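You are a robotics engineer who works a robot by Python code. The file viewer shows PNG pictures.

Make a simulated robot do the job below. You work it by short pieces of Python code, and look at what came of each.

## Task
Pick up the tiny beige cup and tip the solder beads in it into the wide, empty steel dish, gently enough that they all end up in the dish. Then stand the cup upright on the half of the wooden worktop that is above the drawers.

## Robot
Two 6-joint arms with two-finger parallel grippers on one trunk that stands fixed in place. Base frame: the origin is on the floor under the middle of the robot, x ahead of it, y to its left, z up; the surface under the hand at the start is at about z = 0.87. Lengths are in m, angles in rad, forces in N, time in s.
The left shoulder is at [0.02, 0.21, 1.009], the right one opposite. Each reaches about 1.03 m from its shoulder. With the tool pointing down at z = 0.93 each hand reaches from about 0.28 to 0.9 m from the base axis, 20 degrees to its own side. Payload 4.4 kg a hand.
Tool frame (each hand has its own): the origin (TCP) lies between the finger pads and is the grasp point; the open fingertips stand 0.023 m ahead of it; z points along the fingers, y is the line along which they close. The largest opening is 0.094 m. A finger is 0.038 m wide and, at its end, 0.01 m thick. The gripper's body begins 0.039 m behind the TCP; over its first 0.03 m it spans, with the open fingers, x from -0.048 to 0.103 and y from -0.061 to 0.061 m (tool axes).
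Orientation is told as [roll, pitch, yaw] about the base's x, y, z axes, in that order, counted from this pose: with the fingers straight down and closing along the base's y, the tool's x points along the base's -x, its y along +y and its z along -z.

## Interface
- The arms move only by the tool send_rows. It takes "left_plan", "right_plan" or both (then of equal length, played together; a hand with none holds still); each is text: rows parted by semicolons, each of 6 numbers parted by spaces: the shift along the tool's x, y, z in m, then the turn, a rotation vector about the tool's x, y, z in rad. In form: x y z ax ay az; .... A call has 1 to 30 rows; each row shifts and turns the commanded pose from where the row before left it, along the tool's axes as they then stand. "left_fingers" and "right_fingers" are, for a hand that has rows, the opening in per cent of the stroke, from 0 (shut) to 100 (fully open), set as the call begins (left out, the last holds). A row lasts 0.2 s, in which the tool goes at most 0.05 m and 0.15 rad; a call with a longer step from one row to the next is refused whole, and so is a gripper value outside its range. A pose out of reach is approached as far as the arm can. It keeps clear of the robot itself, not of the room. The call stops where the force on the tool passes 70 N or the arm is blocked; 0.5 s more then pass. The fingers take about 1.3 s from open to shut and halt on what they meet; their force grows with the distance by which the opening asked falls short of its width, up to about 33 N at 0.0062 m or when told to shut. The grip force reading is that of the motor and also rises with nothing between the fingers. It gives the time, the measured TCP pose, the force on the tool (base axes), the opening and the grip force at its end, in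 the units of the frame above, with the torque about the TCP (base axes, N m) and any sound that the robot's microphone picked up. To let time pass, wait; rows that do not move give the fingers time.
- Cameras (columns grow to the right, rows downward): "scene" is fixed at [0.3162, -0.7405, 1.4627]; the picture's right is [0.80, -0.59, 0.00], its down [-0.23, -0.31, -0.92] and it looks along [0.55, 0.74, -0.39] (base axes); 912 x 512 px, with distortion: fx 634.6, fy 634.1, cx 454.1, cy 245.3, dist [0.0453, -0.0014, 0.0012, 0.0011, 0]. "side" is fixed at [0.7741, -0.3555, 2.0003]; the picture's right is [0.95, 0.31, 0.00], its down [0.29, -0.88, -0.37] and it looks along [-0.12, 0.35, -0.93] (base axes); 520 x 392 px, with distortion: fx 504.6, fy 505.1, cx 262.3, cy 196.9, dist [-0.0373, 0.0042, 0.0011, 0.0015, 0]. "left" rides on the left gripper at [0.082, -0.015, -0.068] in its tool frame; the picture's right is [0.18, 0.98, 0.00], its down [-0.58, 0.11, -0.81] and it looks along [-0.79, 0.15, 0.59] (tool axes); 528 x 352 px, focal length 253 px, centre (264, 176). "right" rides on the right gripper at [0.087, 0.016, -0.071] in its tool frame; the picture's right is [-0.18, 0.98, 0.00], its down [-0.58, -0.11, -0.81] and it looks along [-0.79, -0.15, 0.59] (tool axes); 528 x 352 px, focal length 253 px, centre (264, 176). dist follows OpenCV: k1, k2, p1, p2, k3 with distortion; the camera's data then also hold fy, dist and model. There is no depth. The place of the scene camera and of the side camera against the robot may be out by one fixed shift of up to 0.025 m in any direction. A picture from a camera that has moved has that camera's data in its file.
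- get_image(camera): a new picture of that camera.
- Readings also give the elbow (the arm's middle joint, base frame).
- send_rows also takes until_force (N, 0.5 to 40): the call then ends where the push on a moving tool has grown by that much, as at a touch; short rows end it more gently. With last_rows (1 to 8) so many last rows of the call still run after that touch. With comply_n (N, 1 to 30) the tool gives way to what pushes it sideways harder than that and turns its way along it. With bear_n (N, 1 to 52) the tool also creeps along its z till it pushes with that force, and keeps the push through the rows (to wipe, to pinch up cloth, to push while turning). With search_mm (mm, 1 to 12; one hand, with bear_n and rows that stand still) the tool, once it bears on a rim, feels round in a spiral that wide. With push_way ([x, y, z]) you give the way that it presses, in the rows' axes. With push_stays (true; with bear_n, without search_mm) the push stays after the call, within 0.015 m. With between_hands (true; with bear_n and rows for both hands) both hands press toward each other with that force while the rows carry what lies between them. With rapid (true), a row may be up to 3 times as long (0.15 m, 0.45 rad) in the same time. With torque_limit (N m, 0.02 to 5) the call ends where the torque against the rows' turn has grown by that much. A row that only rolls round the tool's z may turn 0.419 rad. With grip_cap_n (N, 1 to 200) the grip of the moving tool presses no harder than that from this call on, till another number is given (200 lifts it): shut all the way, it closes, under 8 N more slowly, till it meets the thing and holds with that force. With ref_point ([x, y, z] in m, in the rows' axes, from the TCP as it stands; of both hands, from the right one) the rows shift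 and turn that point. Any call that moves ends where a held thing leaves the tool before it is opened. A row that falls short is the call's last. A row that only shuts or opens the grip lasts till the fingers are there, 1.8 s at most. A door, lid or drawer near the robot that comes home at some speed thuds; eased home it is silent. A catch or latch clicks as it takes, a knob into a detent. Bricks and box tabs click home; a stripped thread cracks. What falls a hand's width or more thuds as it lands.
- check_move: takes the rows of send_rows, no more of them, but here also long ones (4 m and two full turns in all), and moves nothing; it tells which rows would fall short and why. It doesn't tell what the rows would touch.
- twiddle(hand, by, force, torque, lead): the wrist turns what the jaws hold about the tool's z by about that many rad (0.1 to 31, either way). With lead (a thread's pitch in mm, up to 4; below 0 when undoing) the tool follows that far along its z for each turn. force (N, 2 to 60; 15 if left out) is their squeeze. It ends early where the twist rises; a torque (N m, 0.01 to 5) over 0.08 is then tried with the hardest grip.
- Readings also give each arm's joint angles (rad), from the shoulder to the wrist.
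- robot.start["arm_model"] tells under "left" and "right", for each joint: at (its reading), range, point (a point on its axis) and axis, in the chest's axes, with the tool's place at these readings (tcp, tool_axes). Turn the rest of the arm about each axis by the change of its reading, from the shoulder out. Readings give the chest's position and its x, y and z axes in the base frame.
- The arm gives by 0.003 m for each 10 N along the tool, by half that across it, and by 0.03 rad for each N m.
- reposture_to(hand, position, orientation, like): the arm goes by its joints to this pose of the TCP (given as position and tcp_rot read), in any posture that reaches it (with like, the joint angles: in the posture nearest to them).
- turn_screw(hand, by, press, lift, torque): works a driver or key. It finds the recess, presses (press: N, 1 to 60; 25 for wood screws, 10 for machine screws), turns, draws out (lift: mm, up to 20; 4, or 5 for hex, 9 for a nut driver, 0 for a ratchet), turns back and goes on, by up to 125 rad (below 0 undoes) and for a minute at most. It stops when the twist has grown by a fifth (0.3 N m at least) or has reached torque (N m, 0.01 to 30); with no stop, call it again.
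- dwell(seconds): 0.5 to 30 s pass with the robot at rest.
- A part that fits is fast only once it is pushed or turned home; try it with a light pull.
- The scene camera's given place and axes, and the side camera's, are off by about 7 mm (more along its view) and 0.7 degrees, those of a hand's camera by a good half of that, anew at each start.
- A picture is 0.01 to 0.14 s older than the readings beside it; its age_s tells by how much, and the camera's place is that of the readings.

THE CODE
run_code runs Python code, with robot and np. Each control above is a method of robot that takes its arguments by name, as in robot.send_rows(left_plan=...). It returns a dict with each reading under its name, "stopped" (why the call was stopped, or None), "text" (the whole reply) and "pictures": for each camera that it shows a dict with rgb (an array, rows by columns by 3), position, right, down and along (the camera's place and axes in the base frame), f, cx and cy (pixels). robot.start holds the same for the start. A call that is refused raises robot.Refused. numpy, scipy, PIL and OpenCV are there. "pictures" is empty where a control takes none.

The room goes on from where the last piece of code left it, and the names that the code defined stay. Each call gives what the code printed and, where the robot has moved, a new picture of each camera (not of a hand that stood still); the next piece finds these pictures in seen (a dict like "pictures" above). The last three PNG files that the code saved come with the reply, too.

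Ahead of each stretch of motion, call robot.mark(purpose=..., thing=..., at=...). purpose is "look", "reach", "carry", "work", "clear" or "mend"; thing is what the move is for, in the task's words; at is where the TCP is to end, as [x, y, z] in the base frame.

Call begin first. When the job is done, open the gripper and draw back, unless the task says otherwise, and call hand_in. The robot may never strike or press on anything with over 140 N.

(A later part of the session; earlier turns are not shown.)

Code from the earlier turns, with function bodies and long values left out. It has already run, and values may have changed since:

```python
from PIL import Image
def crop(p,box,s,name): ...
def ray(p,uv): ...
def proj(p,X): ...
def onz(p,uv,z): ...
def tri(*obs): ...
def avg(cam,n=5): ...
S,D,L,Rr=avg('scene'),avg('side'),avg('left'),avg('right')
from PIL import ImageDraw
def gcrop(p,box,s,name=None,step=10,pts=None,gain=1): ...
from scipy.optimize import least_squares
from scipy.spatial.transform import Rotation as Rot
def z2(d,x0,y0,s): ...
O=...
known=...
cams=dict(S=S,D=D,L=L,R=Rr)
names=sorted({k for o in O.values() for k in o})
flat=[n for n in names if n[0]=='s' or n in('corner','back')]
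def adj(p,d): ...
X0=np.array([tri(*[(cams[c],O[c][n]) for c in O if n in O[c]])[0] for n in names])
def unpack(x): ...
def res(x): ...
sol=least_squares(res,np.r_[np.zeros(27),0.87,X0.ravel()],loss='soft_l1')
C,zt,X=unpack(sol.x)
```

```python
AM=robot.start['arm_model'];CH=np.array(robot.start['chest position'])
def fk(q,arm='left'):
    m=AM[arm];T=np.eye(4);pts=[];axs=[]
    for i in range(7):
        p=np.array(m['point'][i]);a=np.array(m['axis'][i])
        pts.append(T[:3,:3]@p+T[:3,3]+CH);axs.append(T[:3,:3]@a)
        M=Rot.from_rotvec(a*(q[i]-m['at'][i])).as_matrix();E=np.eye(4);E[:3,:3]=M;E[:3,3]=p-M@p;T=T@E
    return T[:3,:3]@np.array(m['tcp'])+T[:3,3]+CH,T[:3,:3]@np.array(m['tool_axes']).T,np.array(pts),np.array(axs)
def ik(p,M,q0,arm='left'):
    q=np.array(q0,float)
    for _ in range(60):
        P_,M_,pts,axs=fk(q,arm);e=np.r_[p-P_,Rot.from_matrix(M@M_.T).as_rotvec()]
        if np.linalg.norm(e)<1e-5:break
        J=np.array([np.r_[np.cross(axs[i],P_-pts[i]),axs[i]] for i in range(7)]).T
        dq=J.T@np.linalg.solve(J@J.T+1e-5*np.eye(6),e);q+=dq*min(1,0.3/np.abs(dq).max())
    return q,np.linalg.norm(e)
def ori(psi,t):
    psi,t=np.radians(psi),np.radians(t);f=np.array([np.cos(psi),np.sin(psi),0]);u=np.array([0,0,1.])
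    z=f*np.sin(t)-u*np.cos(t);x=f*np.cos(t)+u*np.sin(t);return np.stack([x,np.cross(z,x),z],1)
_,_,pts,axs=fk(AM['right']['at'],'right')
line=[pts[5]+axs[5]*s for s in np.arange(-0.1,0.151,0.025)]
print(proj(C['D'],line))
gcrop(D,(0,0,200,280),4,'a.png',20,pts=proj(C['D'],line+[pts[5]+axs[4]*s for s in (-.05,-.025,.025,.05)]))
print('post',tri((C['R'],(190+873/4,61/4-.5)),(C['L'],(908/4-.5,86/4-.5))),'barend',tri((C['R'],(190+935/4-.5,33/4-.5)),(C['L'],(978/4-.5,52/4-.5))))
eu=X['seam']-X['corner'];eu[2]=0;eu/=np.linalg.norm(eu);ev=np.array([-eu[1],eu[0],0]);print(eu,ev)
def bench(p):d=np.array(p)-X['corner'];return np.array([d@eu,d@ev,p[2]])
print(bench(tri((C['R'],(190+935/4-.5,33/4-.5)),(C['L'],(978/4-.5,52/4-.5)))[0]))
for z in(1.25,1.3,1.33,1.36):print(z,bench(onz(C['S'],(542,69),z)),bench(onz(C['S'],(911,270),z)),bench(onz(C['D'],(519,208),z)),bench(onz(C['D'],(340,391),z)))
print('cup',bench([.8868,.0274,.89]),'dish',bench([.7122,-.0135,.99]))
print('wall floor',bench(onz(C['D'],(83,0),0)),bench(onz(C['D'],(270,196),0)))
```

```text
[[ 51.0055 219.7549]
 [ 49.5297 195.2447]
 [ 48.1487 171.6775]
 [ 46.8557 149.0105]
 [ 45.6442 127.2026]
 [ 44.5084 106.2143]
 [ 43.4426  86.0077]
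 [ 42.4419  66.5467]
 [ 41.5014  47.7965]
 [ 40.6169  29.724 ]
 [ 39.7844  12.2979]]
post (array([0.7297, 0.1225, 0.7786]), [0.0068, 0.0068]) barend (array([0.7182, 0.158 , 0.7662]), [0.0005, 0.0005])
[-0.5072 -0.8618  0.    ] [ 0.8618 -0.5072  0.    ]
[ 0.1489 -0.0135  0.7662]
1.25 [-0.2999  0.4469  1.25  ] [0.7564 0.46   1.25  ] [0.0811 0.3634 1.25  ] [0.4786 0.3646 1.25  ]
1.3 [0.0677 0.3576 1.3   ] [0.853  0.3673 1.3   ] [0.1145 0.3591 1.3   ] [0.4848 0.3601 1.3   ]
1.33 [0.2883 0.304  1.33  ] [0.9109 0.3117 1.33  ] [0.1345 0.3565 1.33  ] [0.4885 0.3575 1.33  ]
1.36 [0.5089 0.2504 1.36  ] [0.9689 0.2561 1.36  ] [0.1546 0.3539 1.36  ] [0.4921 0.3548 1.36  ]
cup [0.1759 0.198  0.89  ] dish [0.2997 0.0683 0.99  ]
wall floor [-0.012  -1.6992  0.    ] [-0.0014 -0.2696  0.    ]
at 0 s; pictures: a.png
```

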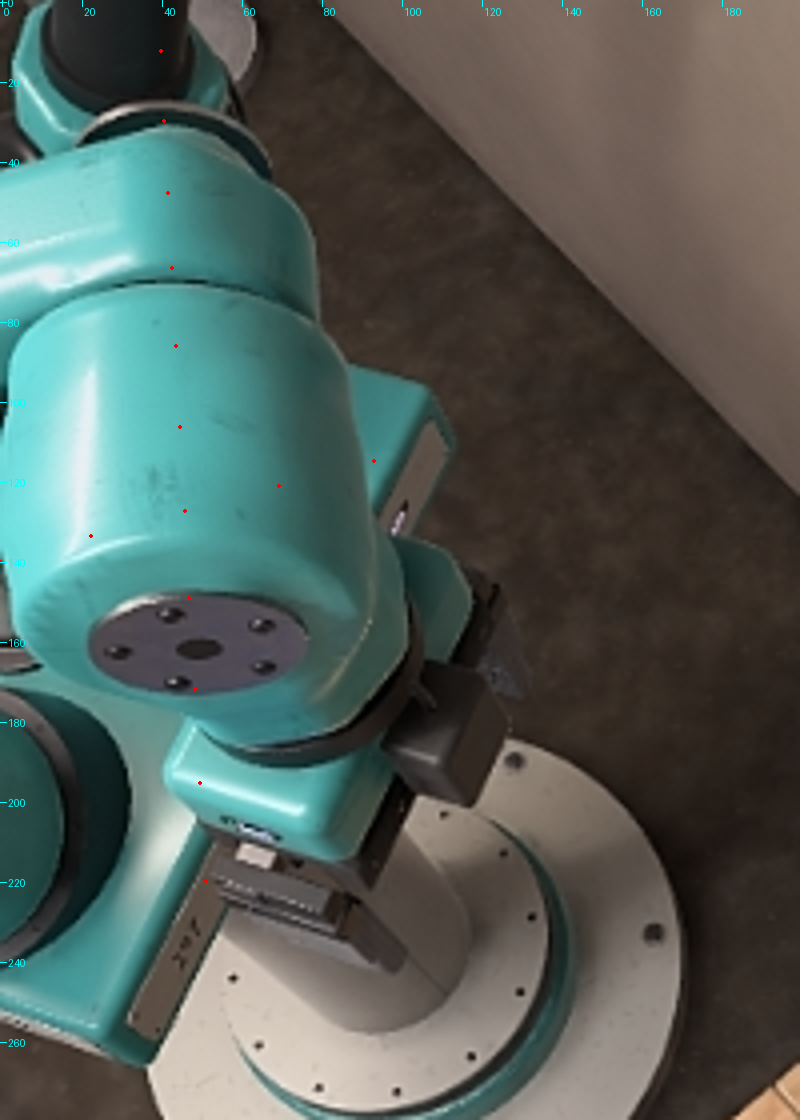

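```python
cup=np.array([.8868,.0274,.869]);dish=np.array([.7122,-.0135,.9937])
def body(q,arm='left'):
    p,M,pts,axs=fk(q,arm);w=pts[5];a=axs[5]*(-1 if arm=='left' else 1);b=(pts[4]-w);b/=np.linalg.norm(b)
    B=[(w,.055),(w+a*.03,.05),(w+a*.07,.045)]
    B+=[(w+a*.07+b*s,.04) for s in(.04,.08,.12,.16)]+[(w+a*.04+b*.2,.05),(pts[4],.055),(pts[3],.075)]
    B+=[(p-M[:,2]*.12,.05),(p-M[:,2]*.08+M[:,1]*.035,.035),(p-M[:,2]*.08-M[:,1]*.035,.035),(p+M@np.array([.09,-.016 if arm=='left' else .016,-.075]),.025)]
    return B
def dcyl(c):
    r=np.hypot(*(c-dish)[:2])-.052;h=c[2]-dish[2]
    d1=np.hypot(max(r,0),max(h,0))
    e=bench(c)-np.array([.2997,.0683,0]);d2=np.linalg.norm([max(abs(e[0])-.065,0),max(abs(e[1])-.028,0),max(c[2]-.968,0)])
    return min(d1,d2)
RB=body(AM['right']['at'],'right')+[(np.array([.4959,-.1879+s,1.36]),.03) for s in(-.055,.055)]
def clear(q):
    B=body(q)
    return np.array([min(dcyl(c)-r for c,r in B),min(bench(c)[0]-r for c,r in B),min(np.linalg.norm(c-c2)-r-r2 for c,r in B for c2,r2 in RB)])
def fdir(psi):return np.array([np.cos(np.radians(psi)),np.sin(np.radians(psi)),0])
q0=np.array(AM['left']['at'])
qm,_=ik(np.array([.6,.18,1.2]),ori(250,25),q0)
for t in(35,40,45,50,55):
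  for psi in(290,300,310,320):
    p=cup-fdir(psi)*.007+[0,0,.0325];q,e=ik(p,ori(psi,t),qm);print(t,psi,q.round(2),round(e,4),clear(q).round(3))
print()
for psi in(240,255,270,285,300):
  for t in(-30,-60,-75):
    p=dish+fdir(psi)*.012+[0,0,.02];q,e=ik(p,ori(psi,t),qm);print(t,psi,q.round(2),round(e,4),clear(q).round(3))
```

```text
35 290 [-0.19  1.35  0.    0.45  0.21  1.12  2.  ] 0.0 [0.041 0.052 0.28 ]
35 300 [-0.2   1.26  0.    0.66  0.16  0.9   2.16] 0.0 [0.032 0.068 0.262]
35 310 [-0.22  1.21  0.    0.81  0.07  0.73  2.37] 0.0 [0.024 0.085 0.251]
35 320 [-0.24  1.17  0.    0.93 -0.07  0.59  2.65] 0.0 [0.02  0.098 0.241]
40 290 [-0.17  1.32  0.    0.5   0.31  1.06  1.93] 0.0 [0.042 0.044 0.283]
40 300 [-0.19  1.24  0.    0.7   0.27  0.84  2.08] 0.0 [0.031 0.061 0.267]
40 310 [-0.21  1.19  0.    0.85  0.19  0.65  2.27] 0.0 [0.022 0.081 0.255]
40 320 [-0.23  1.15  0.    0.97  0.02  0.48  2.56] 0.0 [0.016 0.097 0.244]
45 290 [-0.15  1.3   0.    0.54  0.41  1.02  1.86] 0.0 [0.043 0.037 0.289]
45 300 [-0.17  1.22  0.    0.74  0.39  0.79  1.97] 0.0 [0.031 0.056 0.273]
45 310 [-0.19  1.17  0.    0.88  0.32  0.59  2.14] 0.0 [0.021 0.077 0.261]
45 320 [-0.22  1.14  0.    1.    0.17  0.4   2.42] 0.0 [0.013 0.096 0.249]
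50 290 [-0.13  1.29  0.    0.56  0.52  0.99  1.77] 0.0 [0.045 0.03  0.296]
50 300 [-0.15  1.21  0.    0.76  0.52  0.76  1.86] 0.0 [0.032 0.051 0.281]
50 310 [-0.17  1.16  0.    0.89  0.49  0.54  1.99] 0.0 [0.02  0.073 0.269]
50 320 [-0.2   1.13  0.    1.01  0.37  0.34  2.22] 0.0 [0.011 0.095 0.255]
55 290 [-0.11  1.29  0.    0.58  0.63  0.98  1.69] 0.0 [0.046 0.024 0.304]
55 300 [-0.13  1.21  0.    0.77  0.66  0.74  1.73] 0.0 [0.033 0.046 0.29 ]
55 310 [-0.15  1.16  0.    0.9   0.67  0.52  1.81] 0.0 [0.02  0.07  0.278]
55 320 [-0.18  1.13  0.    1.01  0.63  0.31  1.96] 0.0 [0.009 0.094 0.265]

-30 240 [-0.55  0.94  0.    1.44 -0.9   1.19  2.09] 0.0 [0.055 0.31  0.089]
-60 240 [-0.57  1.02  0.    1.54 -1.36  1.45  2.38] 0.0 [0.032 0.327 0.098]
-75 240 [-0.56  1.08  0.    1.56 -1.54  1.64  2.46] 0.0 [0.018 0.33  0.114]
-30 255 [-0.55  1.    0.    1.3  -0.81  1.35  2.24] 0.0 [0.055 0.305 0.083]
-60 255 [-0.58  1.11  0.    1.33 -1.19  1.65  2.4 ] 0.0 [0.028 0.334 0.095]
-75 255 [-0.57  1.17  0.    1.33 -1.36  1.82  2.43] 0.0 [0.013 0.341 0.118]
-30 270 [-0.54  1.07  0.    1.15 -0.72  1.5   2.39] 0.0 [0.055 0.292 0.084]
-60 270 [-0.56  1.22  0.    1.08 -1.05  1.85  2.42] 0.0 [0.033 0.317 0.109]
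-75 270 [-0.55  1.29  0.    1.07 -1.23  2.02  2.41] 0.0 [0.02  0.324 0.139]
-30 285 [-0.53  1.13  0.    0.99 -0.62  1.65  2.55] 0.0 [0.055 0.276 0.09 ]
-60 285 [-0.54  1.34  0.    0.77 -0.94  2.08  2.45] 0.0 [0.035 0.297 0.14 ]
-75 285 [-0.52  1.44  0.    0.71 -1.16  2.25  2.35] 0.0 [0.025 0.302 0.182]
-30 300 [-0.51  1.2   0.    0.82 -0.53  1.79  2.72] 0.0 [0.055 0.26  0.103]
-60 300 [-0.51  1.45  0.    0.51 -0.81  2.31  2.56] 0.0213 [0.027 0.277 0.172]
-75 300 [-0.49  1.5   0.    0.53 -0.97  2.48  2.49] 0.0462 [0.008 0.284 0.204]
at 0 s; pictures: none, as the robot has not moved
```

```python
M0=np.diag([-1.,1,-1])
def pose(r):return np.array(r['left_position']),Rot.from_euler('xyz',r['left_tcp_rot']).as_matrix()@M0
cmd=pose(robot.start)
def rows(poses,start=None):
    p,M=start or cmd;out=[]
    for p2,M2 in poses:
        out.append(np.r_[M.T@(p2-p),Rot.from_matrix(M.T@M2).as_rotvec()]);p,M=p2,M2
    return np.array(out)
def txt(R_):return '; '.join(' '.join('%.5f'%v for v in r) for r in R_)
def ease(n,a=.25,b=.25):
    s=(np.arange(n)+.5)/n;v=np.minimum(1,np.minimum(s/a if a else 1,(1-s)/b if b else 1));return np.cumsum(v*np.ones(n))/np.sum(v*np.ones(n))
last=robot.start
def sim(poses):
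    q=np.array(last['left_joint angles']);cl=[];Q=[]
    for p,M in poses:
        q,e=ik(p,M,q);cl.append(np.r_[clear(q),-e]);Q.append(q)
    R_=rows(poses)
    print('min clear',np.min(cl,0),'qend',q.round(2),'max step',np.linalg.norm(R_[:,:3],axis=1).max().round(4),np.linalg.norm(R_[:,3:],axis=1).max().round(4))
    print(robot.check_move(left_plan=txt(R_))['text'])
    return np.min(cl,0)
def go(poses,**k):
    global cmd,last
    r=robot.send_rows(left_plan=txt(rows(poses)),**k);last=r
    cmd=pose(r) if r['stopped'] else poses[-1]
    p,M=pose(r)
    print('stopped',r['stopped'],'t',r['t'],'pos',p,'err',p-poses[-1][0],Rot.from_matrix(M@poses[-1][1].T).as_rotvec(),'F',r['left_contact_force'],'w',r['left_width'],'g',r['left_grip_force'],r['left_joint angles'],[l for l in r['text'].split('\n') if 'sound' in l or 'heard' in l])
    return r
W1=np.array([.59,.145,1.17])
ps=[(cmd[0]+(W1-cmd[0])*s,ori(180+115*s,42*s)) for s in ease(19,.2,.2)]
cl=sim(ps)
if cl[:3].min()>0.03:
    robot.mark(purpose='reach',thing='tiny beige cup',at=W1.tolist())
    r=go(ps)
```

```text
min clear [ 0.2722  0.084   0.1683 -0.    ] qend [-0.24  0.3   0.    1.72  0.34  0.78  1.99] max step 0.0096 0.1405
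every row is in reach
stopped None t 4.2 pos [0.5893 0.145  1.1705] err [-0.0007  0.      0.0005] [-0.0027 -0.0013 -0.0011] F [0.0, -1.0, -0.2] w 0.0943 g 0.0 [-0.243, 0.3, 0.0, 1.721, 0.349, 0.782, 1.986] []
at 4 s; pictures: scene, left, side
```

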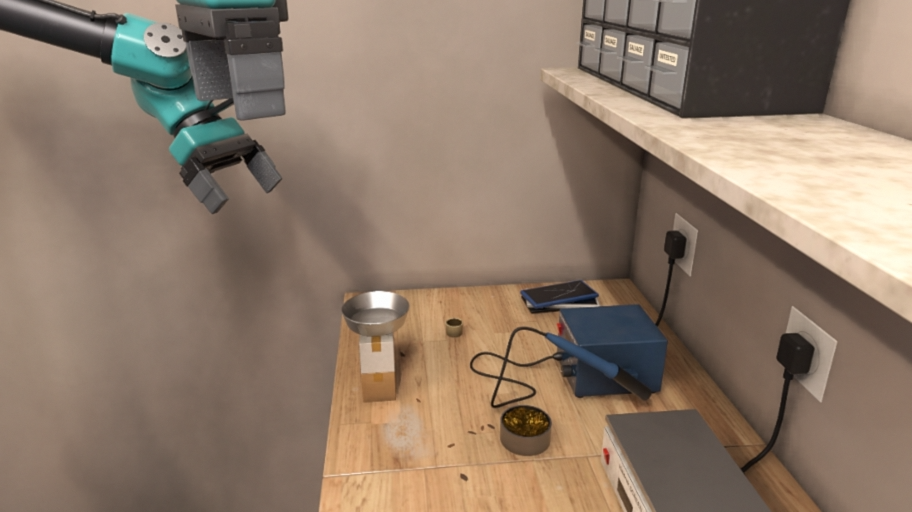

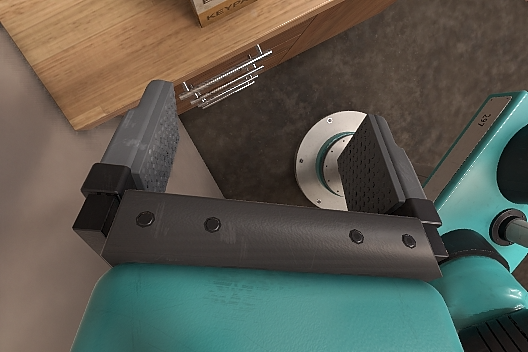

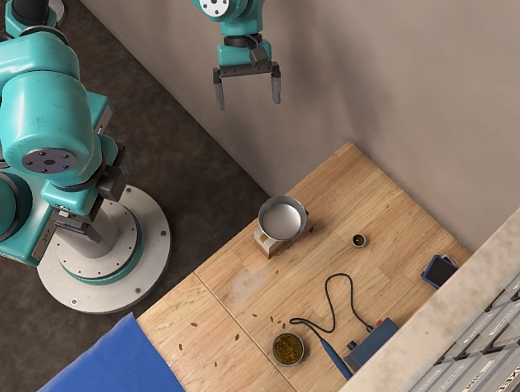

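```python
L1,S1,D1=avg('left'),avg('scene'),avg('side');pose1=pose(last)
gcrop(L1,(150,0,420,130),4,'a.png',20,gain=1.6)
def tips(ps_,w):
    p,M=ps_;return [p+M@np.array([sx*.019,sy*(w/2+o),.023]) for sx in(-1,1) for sy in(-1,1) for o in(0,.01)]
gcrop(S1,(170,120,300,225),8,'b.png',10,pts=proj(C['S'],tips(pose1,.0943)),gain=1.4)
gcrop(D1,(200,30,300,120),10,'c.png',10,pts=proj(C['D'],tips(pose1,.0943)),gain=1.4)
```

```text
at 4 s; pictures: a.png, b.png, c.png
```

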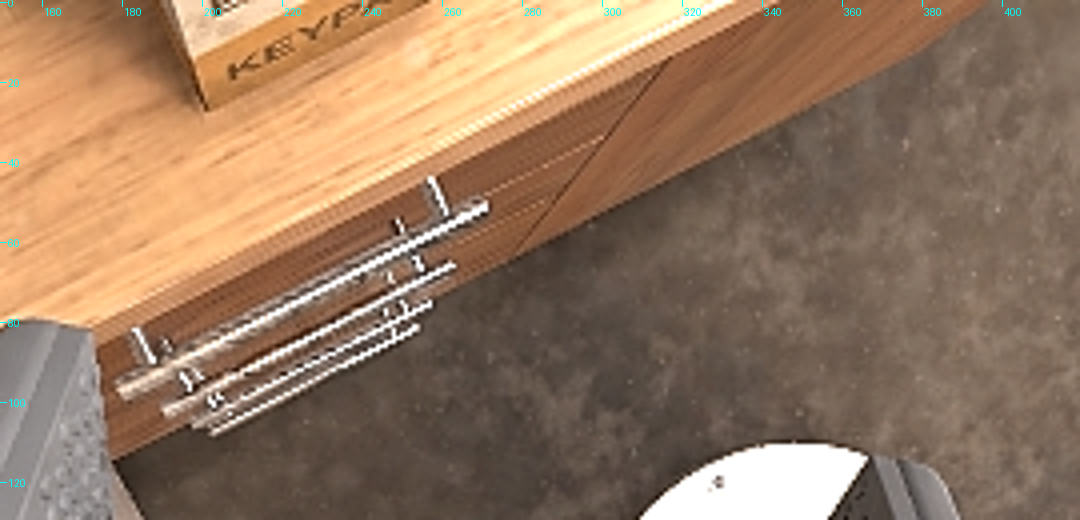

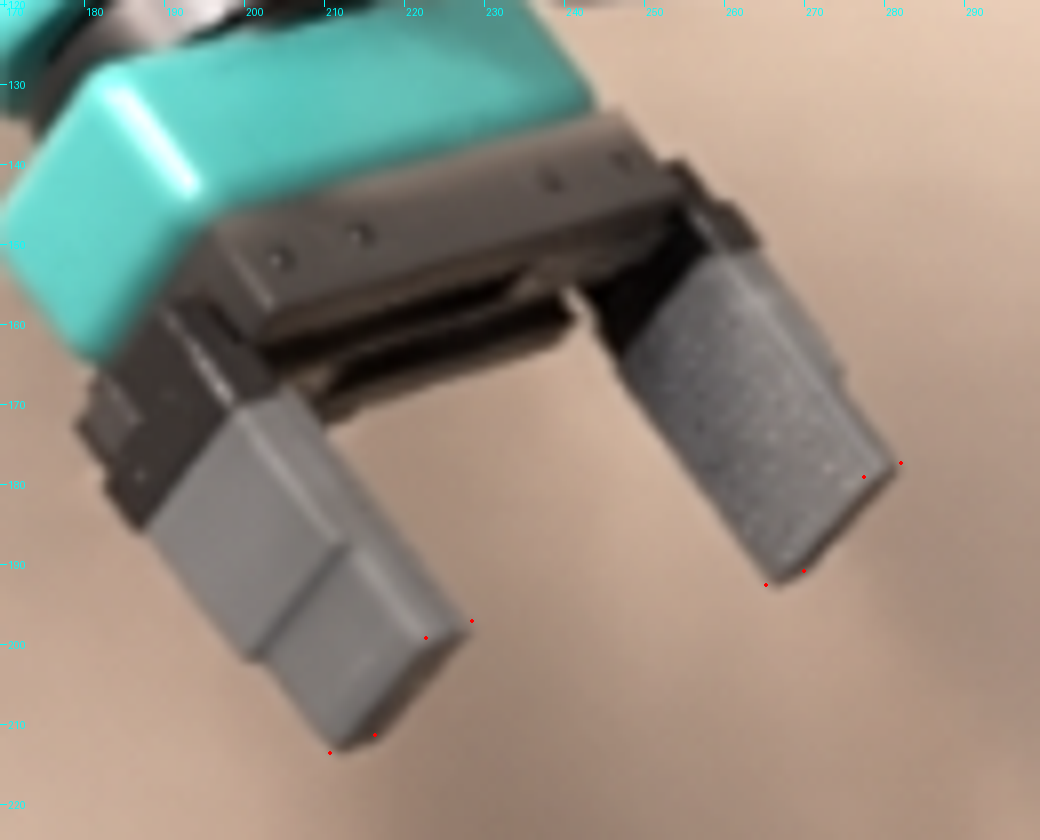

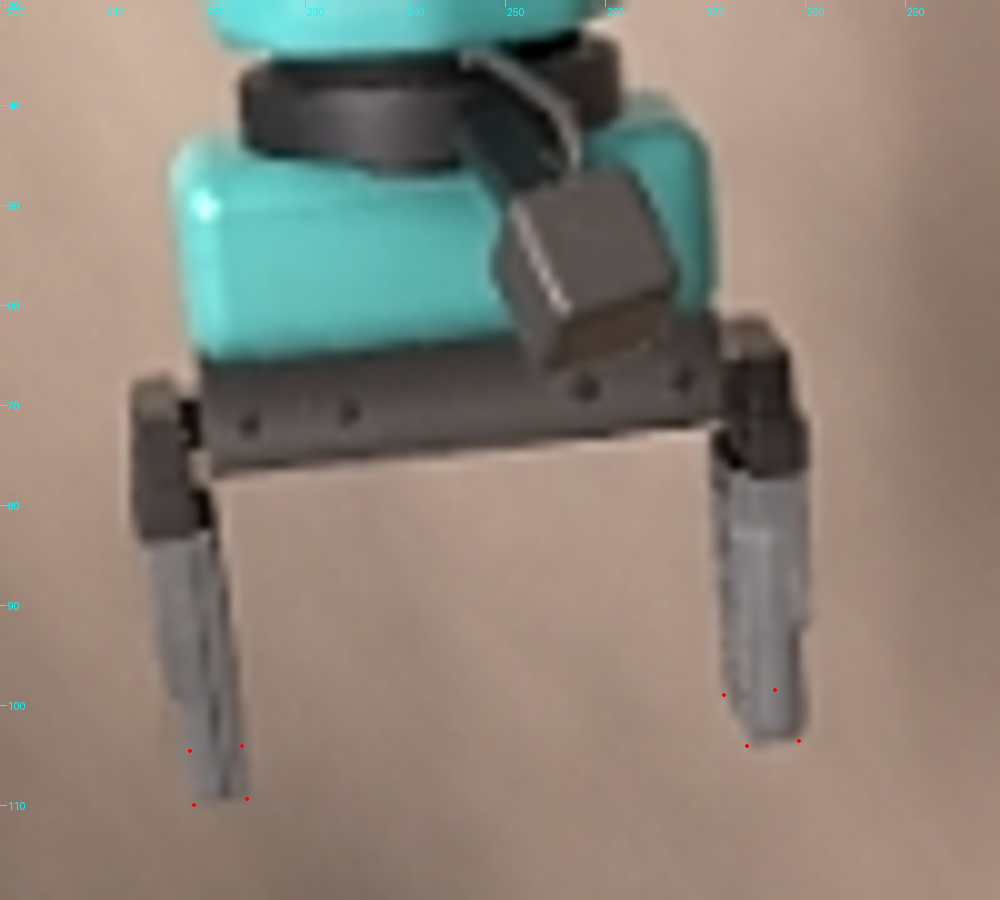

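```python
def bez(Pts,s):
    Pts=[np.array(p,float) for p in Pts]
    while len(Pts)>1:Pts=[a*(1-s)+b*s for a,b in zip(Pts,Pts[1:])]
    return Pts[0]
G=cup-fdir(300)*.007+[0,0,.0325]
W2=G+[0,0,.035]-fdir(300)*.004
ps=[(bez([W1,[.78,.105,1.12],W2+[-.005,.008,.08],W2],s),ori(295+5*min(1,s*1.5),42+8*min(1,s*1.5))) for s in ease(16,.2,.35)]
cl=sim(ps)
print(min(dcyl(t) for p_ in ps for t in tips(p_,.094)))
if cl[:3].min()>0.025:
    robot.mark(purpose='reach',thing='tiny beige cup',at=W2.tolist())
    r=go(ps,left_fingers=58)
```

```text
min clear [ 0.0354  0.0468  0.242  -0.    ] qend [-0.16  1.17  0.    0.77  0.5   0.78  1.89] max step 0.0459 0.0213
every row is in reach
0.03957158461285776
stopped None t 7.7 pos [0.8814 0.0367 0.9335] err [ 0.0001 -0.0002 -0.003 ] [-0.0018  0.0004 -0.0049] F [-0.5, -0.8, -0.2] w 0.055 g 0.1 [-0.161, 1.168, 0.0, 0.775, 0.506, 0.777, 1.887] []
at 8 s; pictures: scene, left, side
```

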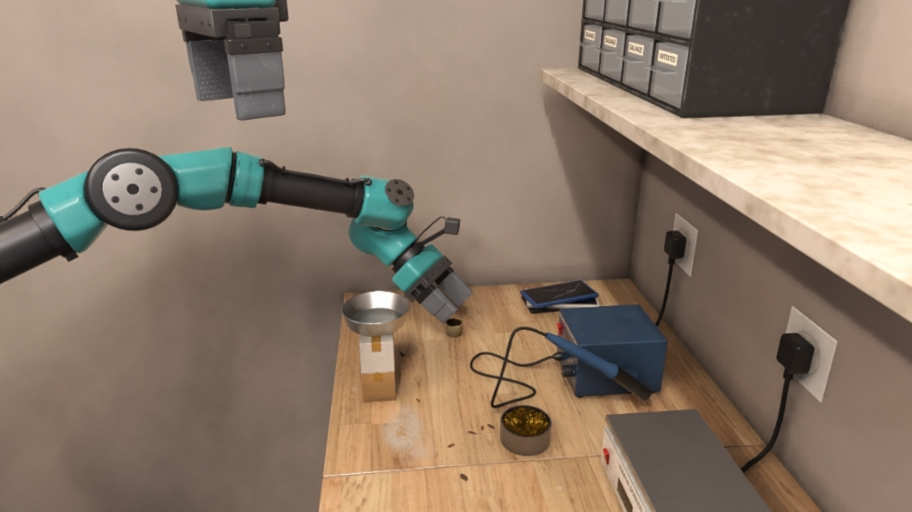

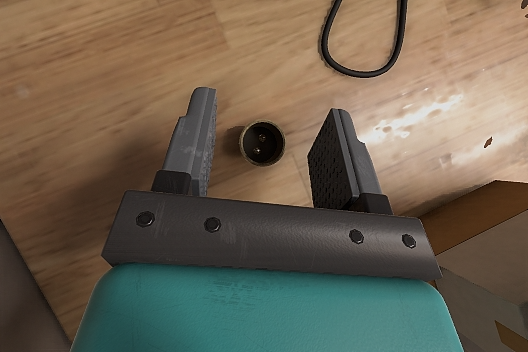

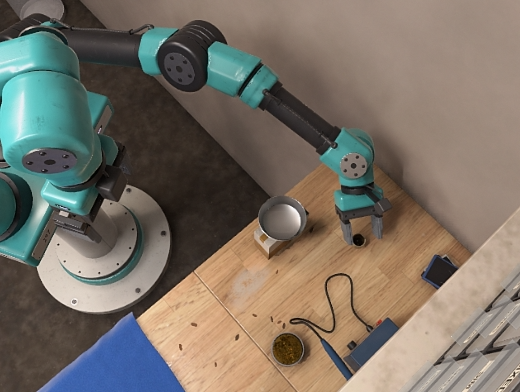

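```python
L2,S2,D2=avg('left',8),avg('scene'),avg('side')
rr=robot.get_image(camera='left');print(rr['text'])
pose2=pose(last)
def circ(c,r,n=16):return [np.array(c)+r*np.array([np.cos(a),np.sin(a),0]) for a in np.arange(n)*2*np.pi/n]
def gam(p,g=.5):
    q=dict(p);q['rgb']=(255*(p['rgb']/255.)**g).astype(np.uint8);return q
gcrop(gam(L2),(180,75,370,205),6,'a.png',10,pts=proj(L2,tips(pose2,.055)+circ(cup+[0,0,.022],.015)))
gcrop(S2,(415,270,485,345),12,'b.png',10,pts=proj(C['S'],tips(pose2,.055)+circ(cup+[0,0,.022],.015)+circ(cup,.014)),gain=1.3)
gcrop(D2,(325,200,395,260),14,'c.png',10,pts=proj(C['D'],tips(pose2,.055)+circ(cup+[0,0,.022],.015)),gain=1.3)
print({k:v for k,v in L2.items() if k!='rgb'})
```

```text
taken
{'position': array([0.895 , 0.0437, 1.039 ]), 'right': array([-0.7924, -0.593 ,  0.1429]), 'down': array([-0.5895,  0.8047,  0.0706]), 'along': array([-0.1569, -0.0283, -0.9873]), 'f': 252.7, 'cx': 264.0, 'cy': 176.0, 'age_s': 0.087}
at 8 s; pictures: a.png, b.png, c.png
```

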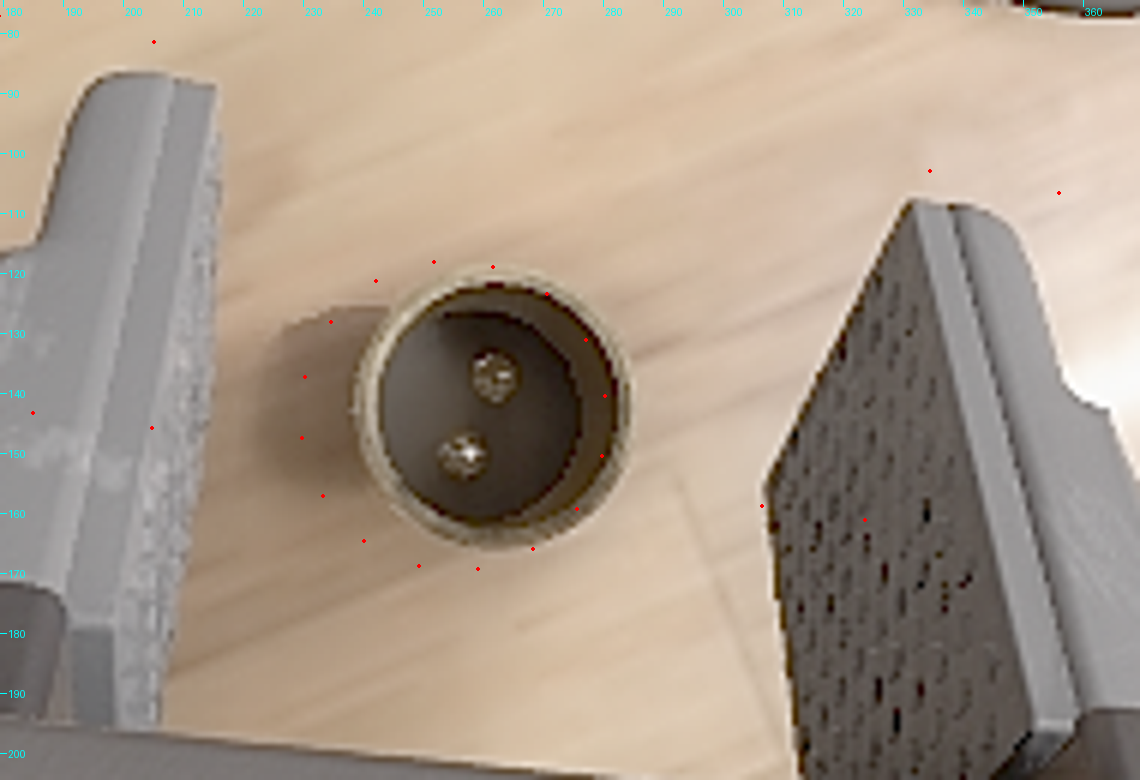

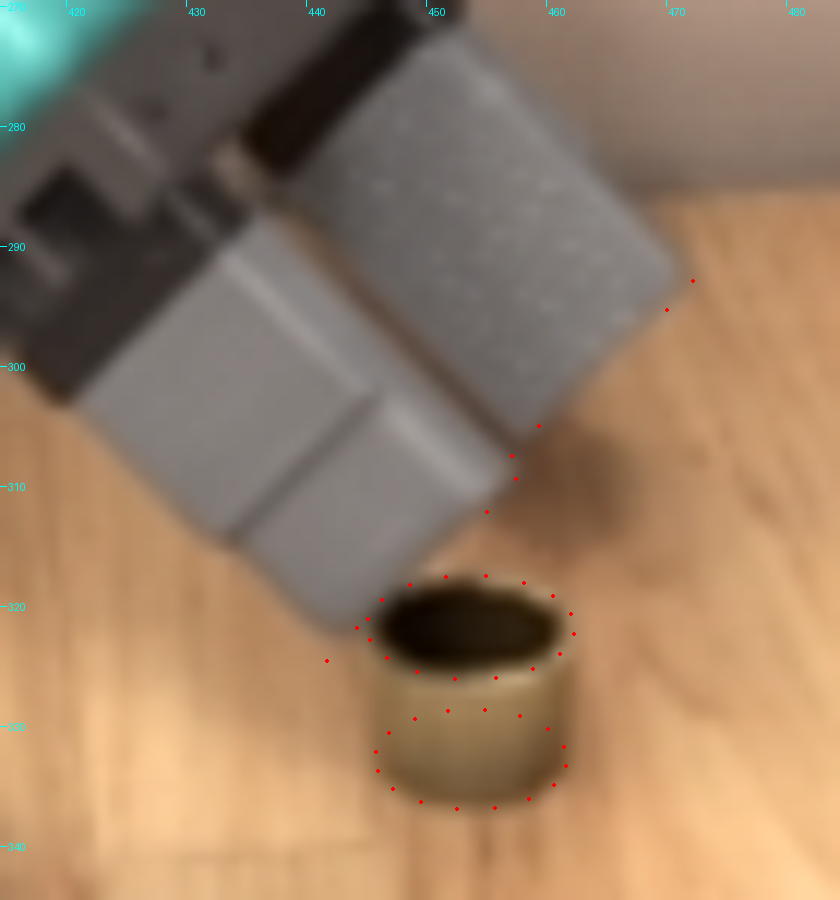

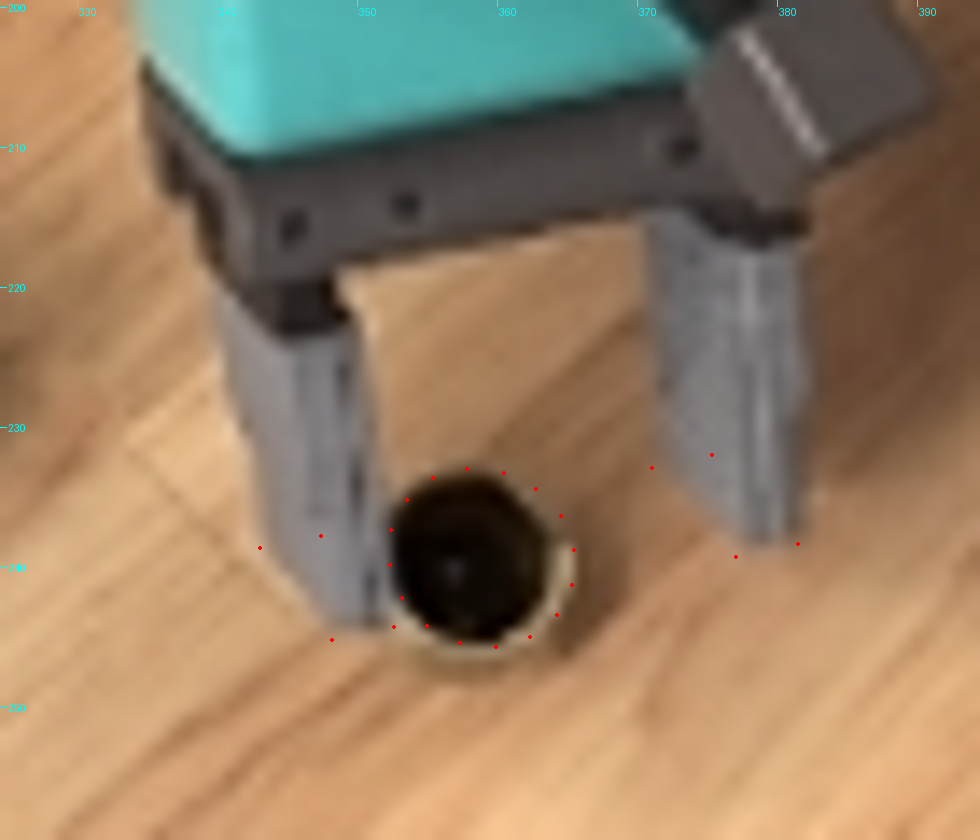

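```python
def camM(p):return np.stack([p['right'],p['down'],p['along']],1)
p0,Ms=pose(robot.start);ct=Ms.T@(L['position']-p0);cR=Ms.T@camM(L)
def pose_from_cam(p):
    M=Rot.from_matrix(camM(p)@cR.T).as_matrix();return p['position']-M@ct,M
print(pose_from_cam(L2)[0],pose2[0],pose_from_cam(L1)[0],pose1[0],ct)
dL=sol.x[12:18];dLc=np.r_[camM(L).T@dL[:3],camM(L).T@dL[3:]];print(dLc)
def hc(p,d=None):
    d=dLc if d is None else d
    return adj(p,np.r_[camM(p)@d[:3],camM(p)@d[3:]])
uv=(180+495/6-.5,75+406/6-.5)
print(onz(hc(L2),uv,.891),onz(L2,uv,.891))
print(np.linalg.norm(onz(hc(L2),(180+355/6-.5,uv[1]),.891)-onz(hc(L2),(180+634/6-.5,uv[1]),.891)))
print('s0',proj(hc(L2),[X['s0'],X['s1']]))
pose2=pose_from_cam(L2)
gcrop(gam(hc(L2)),(180,75,370,205),6,'a.png',10,pts=proj(hc(L2),tips(pose2,.055)+circ(cup+[0,0,.022],.015)))
gcrop(L2,(440,0,528,170),6,'b.png',10,pts=proj(hc(L2),[X['s0'],X['s1']]))
```

```text
[0.8803 0.0368 0.9339] [0.8814 0.0367 0.9335] [0.5887 0.1444 1.17  ] [0.5893 0.145  1.1705] [ 0.0816 -0.0159 -0.0663]
[ 0.0015  0.0054 -0.0152 -0.0027 -0.0029 -0.0043]
[0.8814 0.0268 0.891 ] [0.8844 0.0242 0.891 ]
0.030413204340215858
s0 [[362.6171 220.8264]
 [486.6908 138.6287]]
at 8 s; pictures: a.png, b.png
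```

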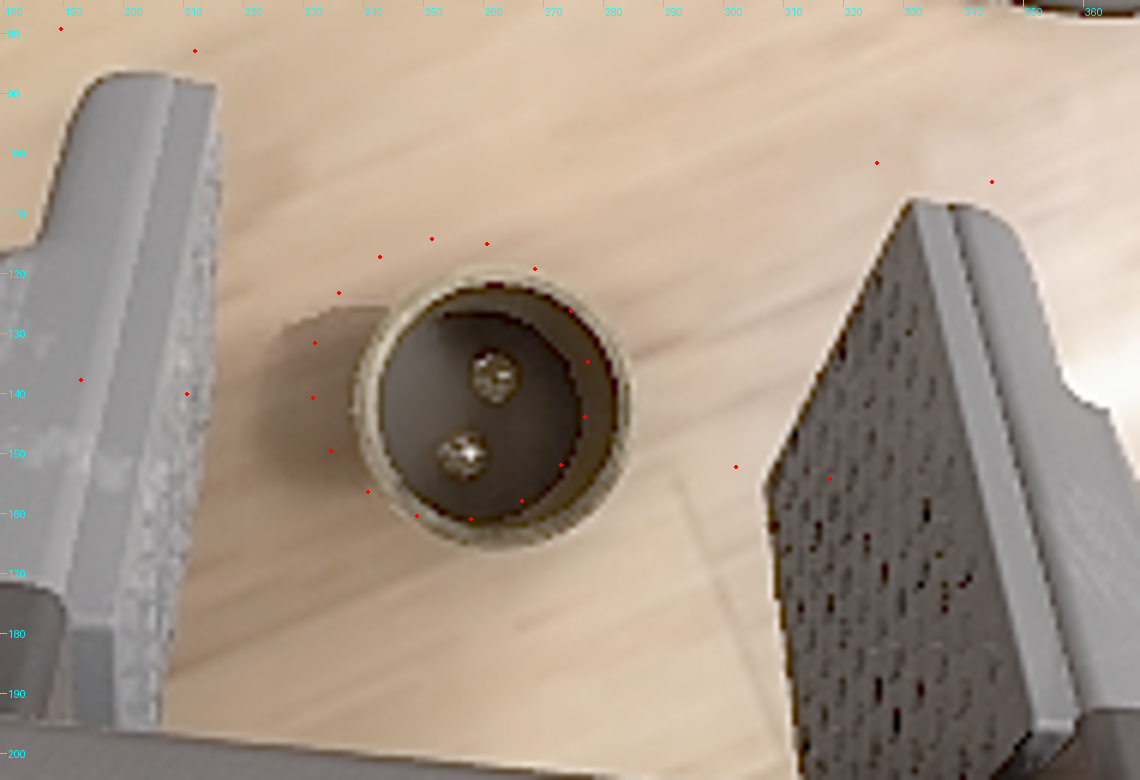

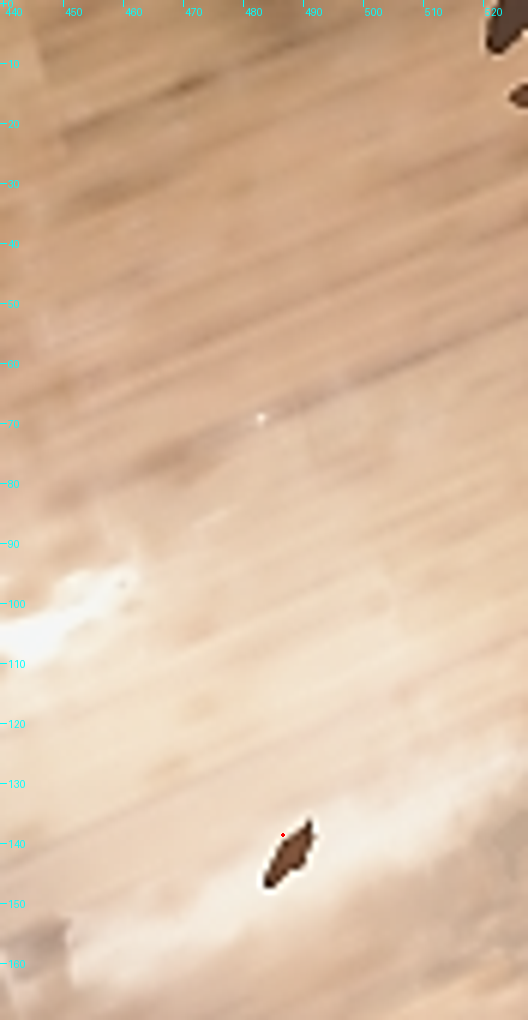

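```python
O['S']['cup']=(453.4,321.9);O['D']['cup']=(358.2,239.5)
O['L2']=dict(cup=uv,s1=(440+289/6-.5,855/6-.5))
O['L1']=dict(corner=(74.5,129.5))
O['S']['dish']=(310+197/3-.5,270+113/3-.5);O['D']['dish']=(160+490/4-.5,130+352/4-.5);O['L']['dish']=(514/4-.5,188/4-.5)
names=sorted({k for o in O.values() for k in o})
X['cup']=cup+[0,0,.022];X['dish']=dish
fing=[(.055,1,-1,(215.5,88.8)),(.055,1,1,(331.5,107.8)),(.055,-1,1,(307,155.3)),(.0943,1,-1,(172,82)),(.0943,1,1,(367,114)),(.0943,-1,1,(337,159))]
pr2=pose(last);kn2=[]
for ps_,pt,w,oS,oD in((pose1,pose_from_cam(L1),.0943,(0,0),(0,-.3)),(pr2,pose2,.055,(-.3,-1),(.1,-.9))):
    for sy in(-1,1):
        l=np.array([0,sy*(w/2+.005),.023])
        for c,o in(('S',oS),('D',oD)):kn2.append((c,pt[0]+pt[1]@(l-[0,0,.0005]),proj(C[c],ps_[0]+ps_[1]@l)[0]+o))
def unpack(x):
    sh=x[24:27];C={}
    for i,c in enumerate('SDLR'):
        d=x[6*i:6*i+6].copy()
        if c in'SD':d[:3]+=sh
        C[c]=adj(cams[c],d)
    for c,p in(('L',L),('L1',L1),('L2',L2)):C[c]=hc(p,x[12:18])
    return C,x[27],dict(zip(names,x[30:].reshape(-1,3)))
def res(x):
    C,zt,X=unpack(x);r=[]
    for c in O:
        ks=list(O[c]); r+=list(((proj(C[c],[X[k] for k in ks])-np.array([O[c][k] for k in ks]))/(0.5 if len(c)==1 else 1)).ravel())
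    for c,Xk,u in known:r+=list((proj(C[c],Xk)[0]-u)/1.5)
    for c,Xk,u in kn2:r+=list((proj(C[c],Xk)[0]-u)/.6)
    for w,sx,sy,u in fing:r+=list((proj(C['L'],p0+Ms@np.array([sx*x[28],sy*w/2,x[29]]))[0]-u)/1.)
    for i,c in enumerate('SDLR'):
        s=(0.006,0.009) if c in'SD' else (np.array([.003,.003,.008]) if c=='L' else .004,0.005)
        r+=list(x[6*i:6*i+3]/s[0])+list(x[6*i+3:6*i+6]/s[1])
    r+=list(x[24:27]/0.015)+[(x[28]-.018)/.001,(x[29]-.0225)/.001]
    r+=[(X[n][2]-zt)/0.0005 for n in flat]
    return np.array(r)
x0=np.r_[sol.x[:28],.018,.0225,np.array([X[n] for n in names]).ravel()];x0[12:18]=dLc
sol2=least_squares(res,x0,loss='soft_l1');C,zt,X=unpack(sol2.x);dLc=sol2.x[12:18]
print(sol2.cost,zt,np.sqrt(np.diag(np.linalg.inv(sol2.jac.T@sol2.jac)))[27],dLc,sol2.x[28:30],X['cup'],X['dish'])
gcrop(S2,(330,280,420,410),8,'a.png',10,pts=proj(C['S'],circ(X['dish'],.05,32)+circ(X['dish']-[0,0,.027],.04,32)))
gcrop(D2,(245,185,320,265),10,'b.png',10,pts=proj(C['D'],circ(X['dish'],.05,32)+circ(X['dish']-[0,0,.027],.04,32)))
```

```text
21.530762724054256 0.8680651859001817 0.0007969506879865781 [-0.001   0.0034 -0.0146 -0.0032 -0.0004 -0.0045] [0.0181 0.0224] [0.8843 0.0264 0.8904] [ 0.7112 -0.0145  0.9941]
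at 8 s; pictures: a.png, b.png
```

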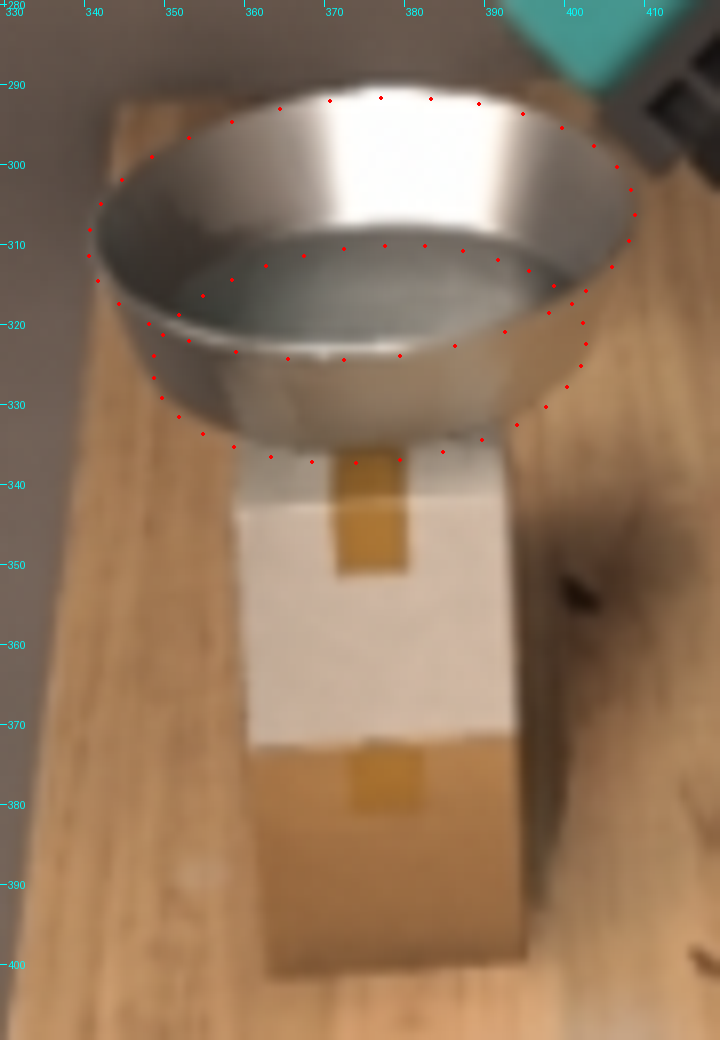

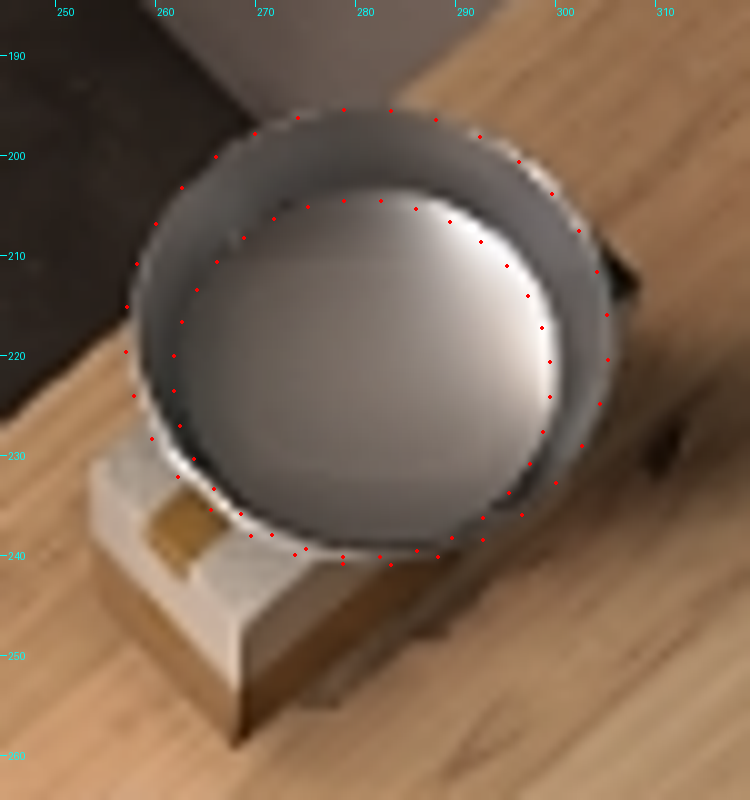

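```python
cup=np.array([.8843,.0264,.868]);dish=np.array([.712,-.0135,.9955])
G=cup-fdir(300)*.007+[0,0,.0325]
cmd=(pose2[0],cmd[1])
ps=[(cmd[0]+(G-cmd[0])*s,ori(300,50)) for s in ease(5,.3,.6)]
robot.mark(purpose='reach',thing='tiny beige cup',at=G.tolist())
r=go(ps)
p,M=pose(r)
if not r['stopped'] and np.linalg.norm(p-G)<.003 and np.linalg.norm(r['left_contact_force'])<4:
    r=go([cmd],left_fingers=0,grip_cap_n=10)
L3,S3=avg('left'),avg('scene')
gcrop(gam(L3),(180,60,370,205),6,'a.png',10)
gcrop(S3,(415,280,485,350),12,'b.png',10,gain=1.3)
```

```text
stopped None t 9.1 pos [0.88   0.0312 0.9029] err [-0.0008 -0.0013  0.0024] [-0.0018  0.0004 -0.0049] F [0.3, -0.7, 0.9] w 0.055 g 0.1 [-0.15, 1.203, 0.0, 0.778, 0.531, 0.747, 1.848] []
stopped None t 11.4 pos [0.88   0.0314 0.9027] err [-0.0008 -0.0011  0.0022] [-0.0012 -0.0007 -0.0034] F [0.5, -0.5, -0.4] w 0.0298 g 9.5 [-0.15, 1.203, 0.0, 0.78, 0.531, 0.747, 1.848] []
at 11 s; pictures: scene, left, side, a.png, b.png
```

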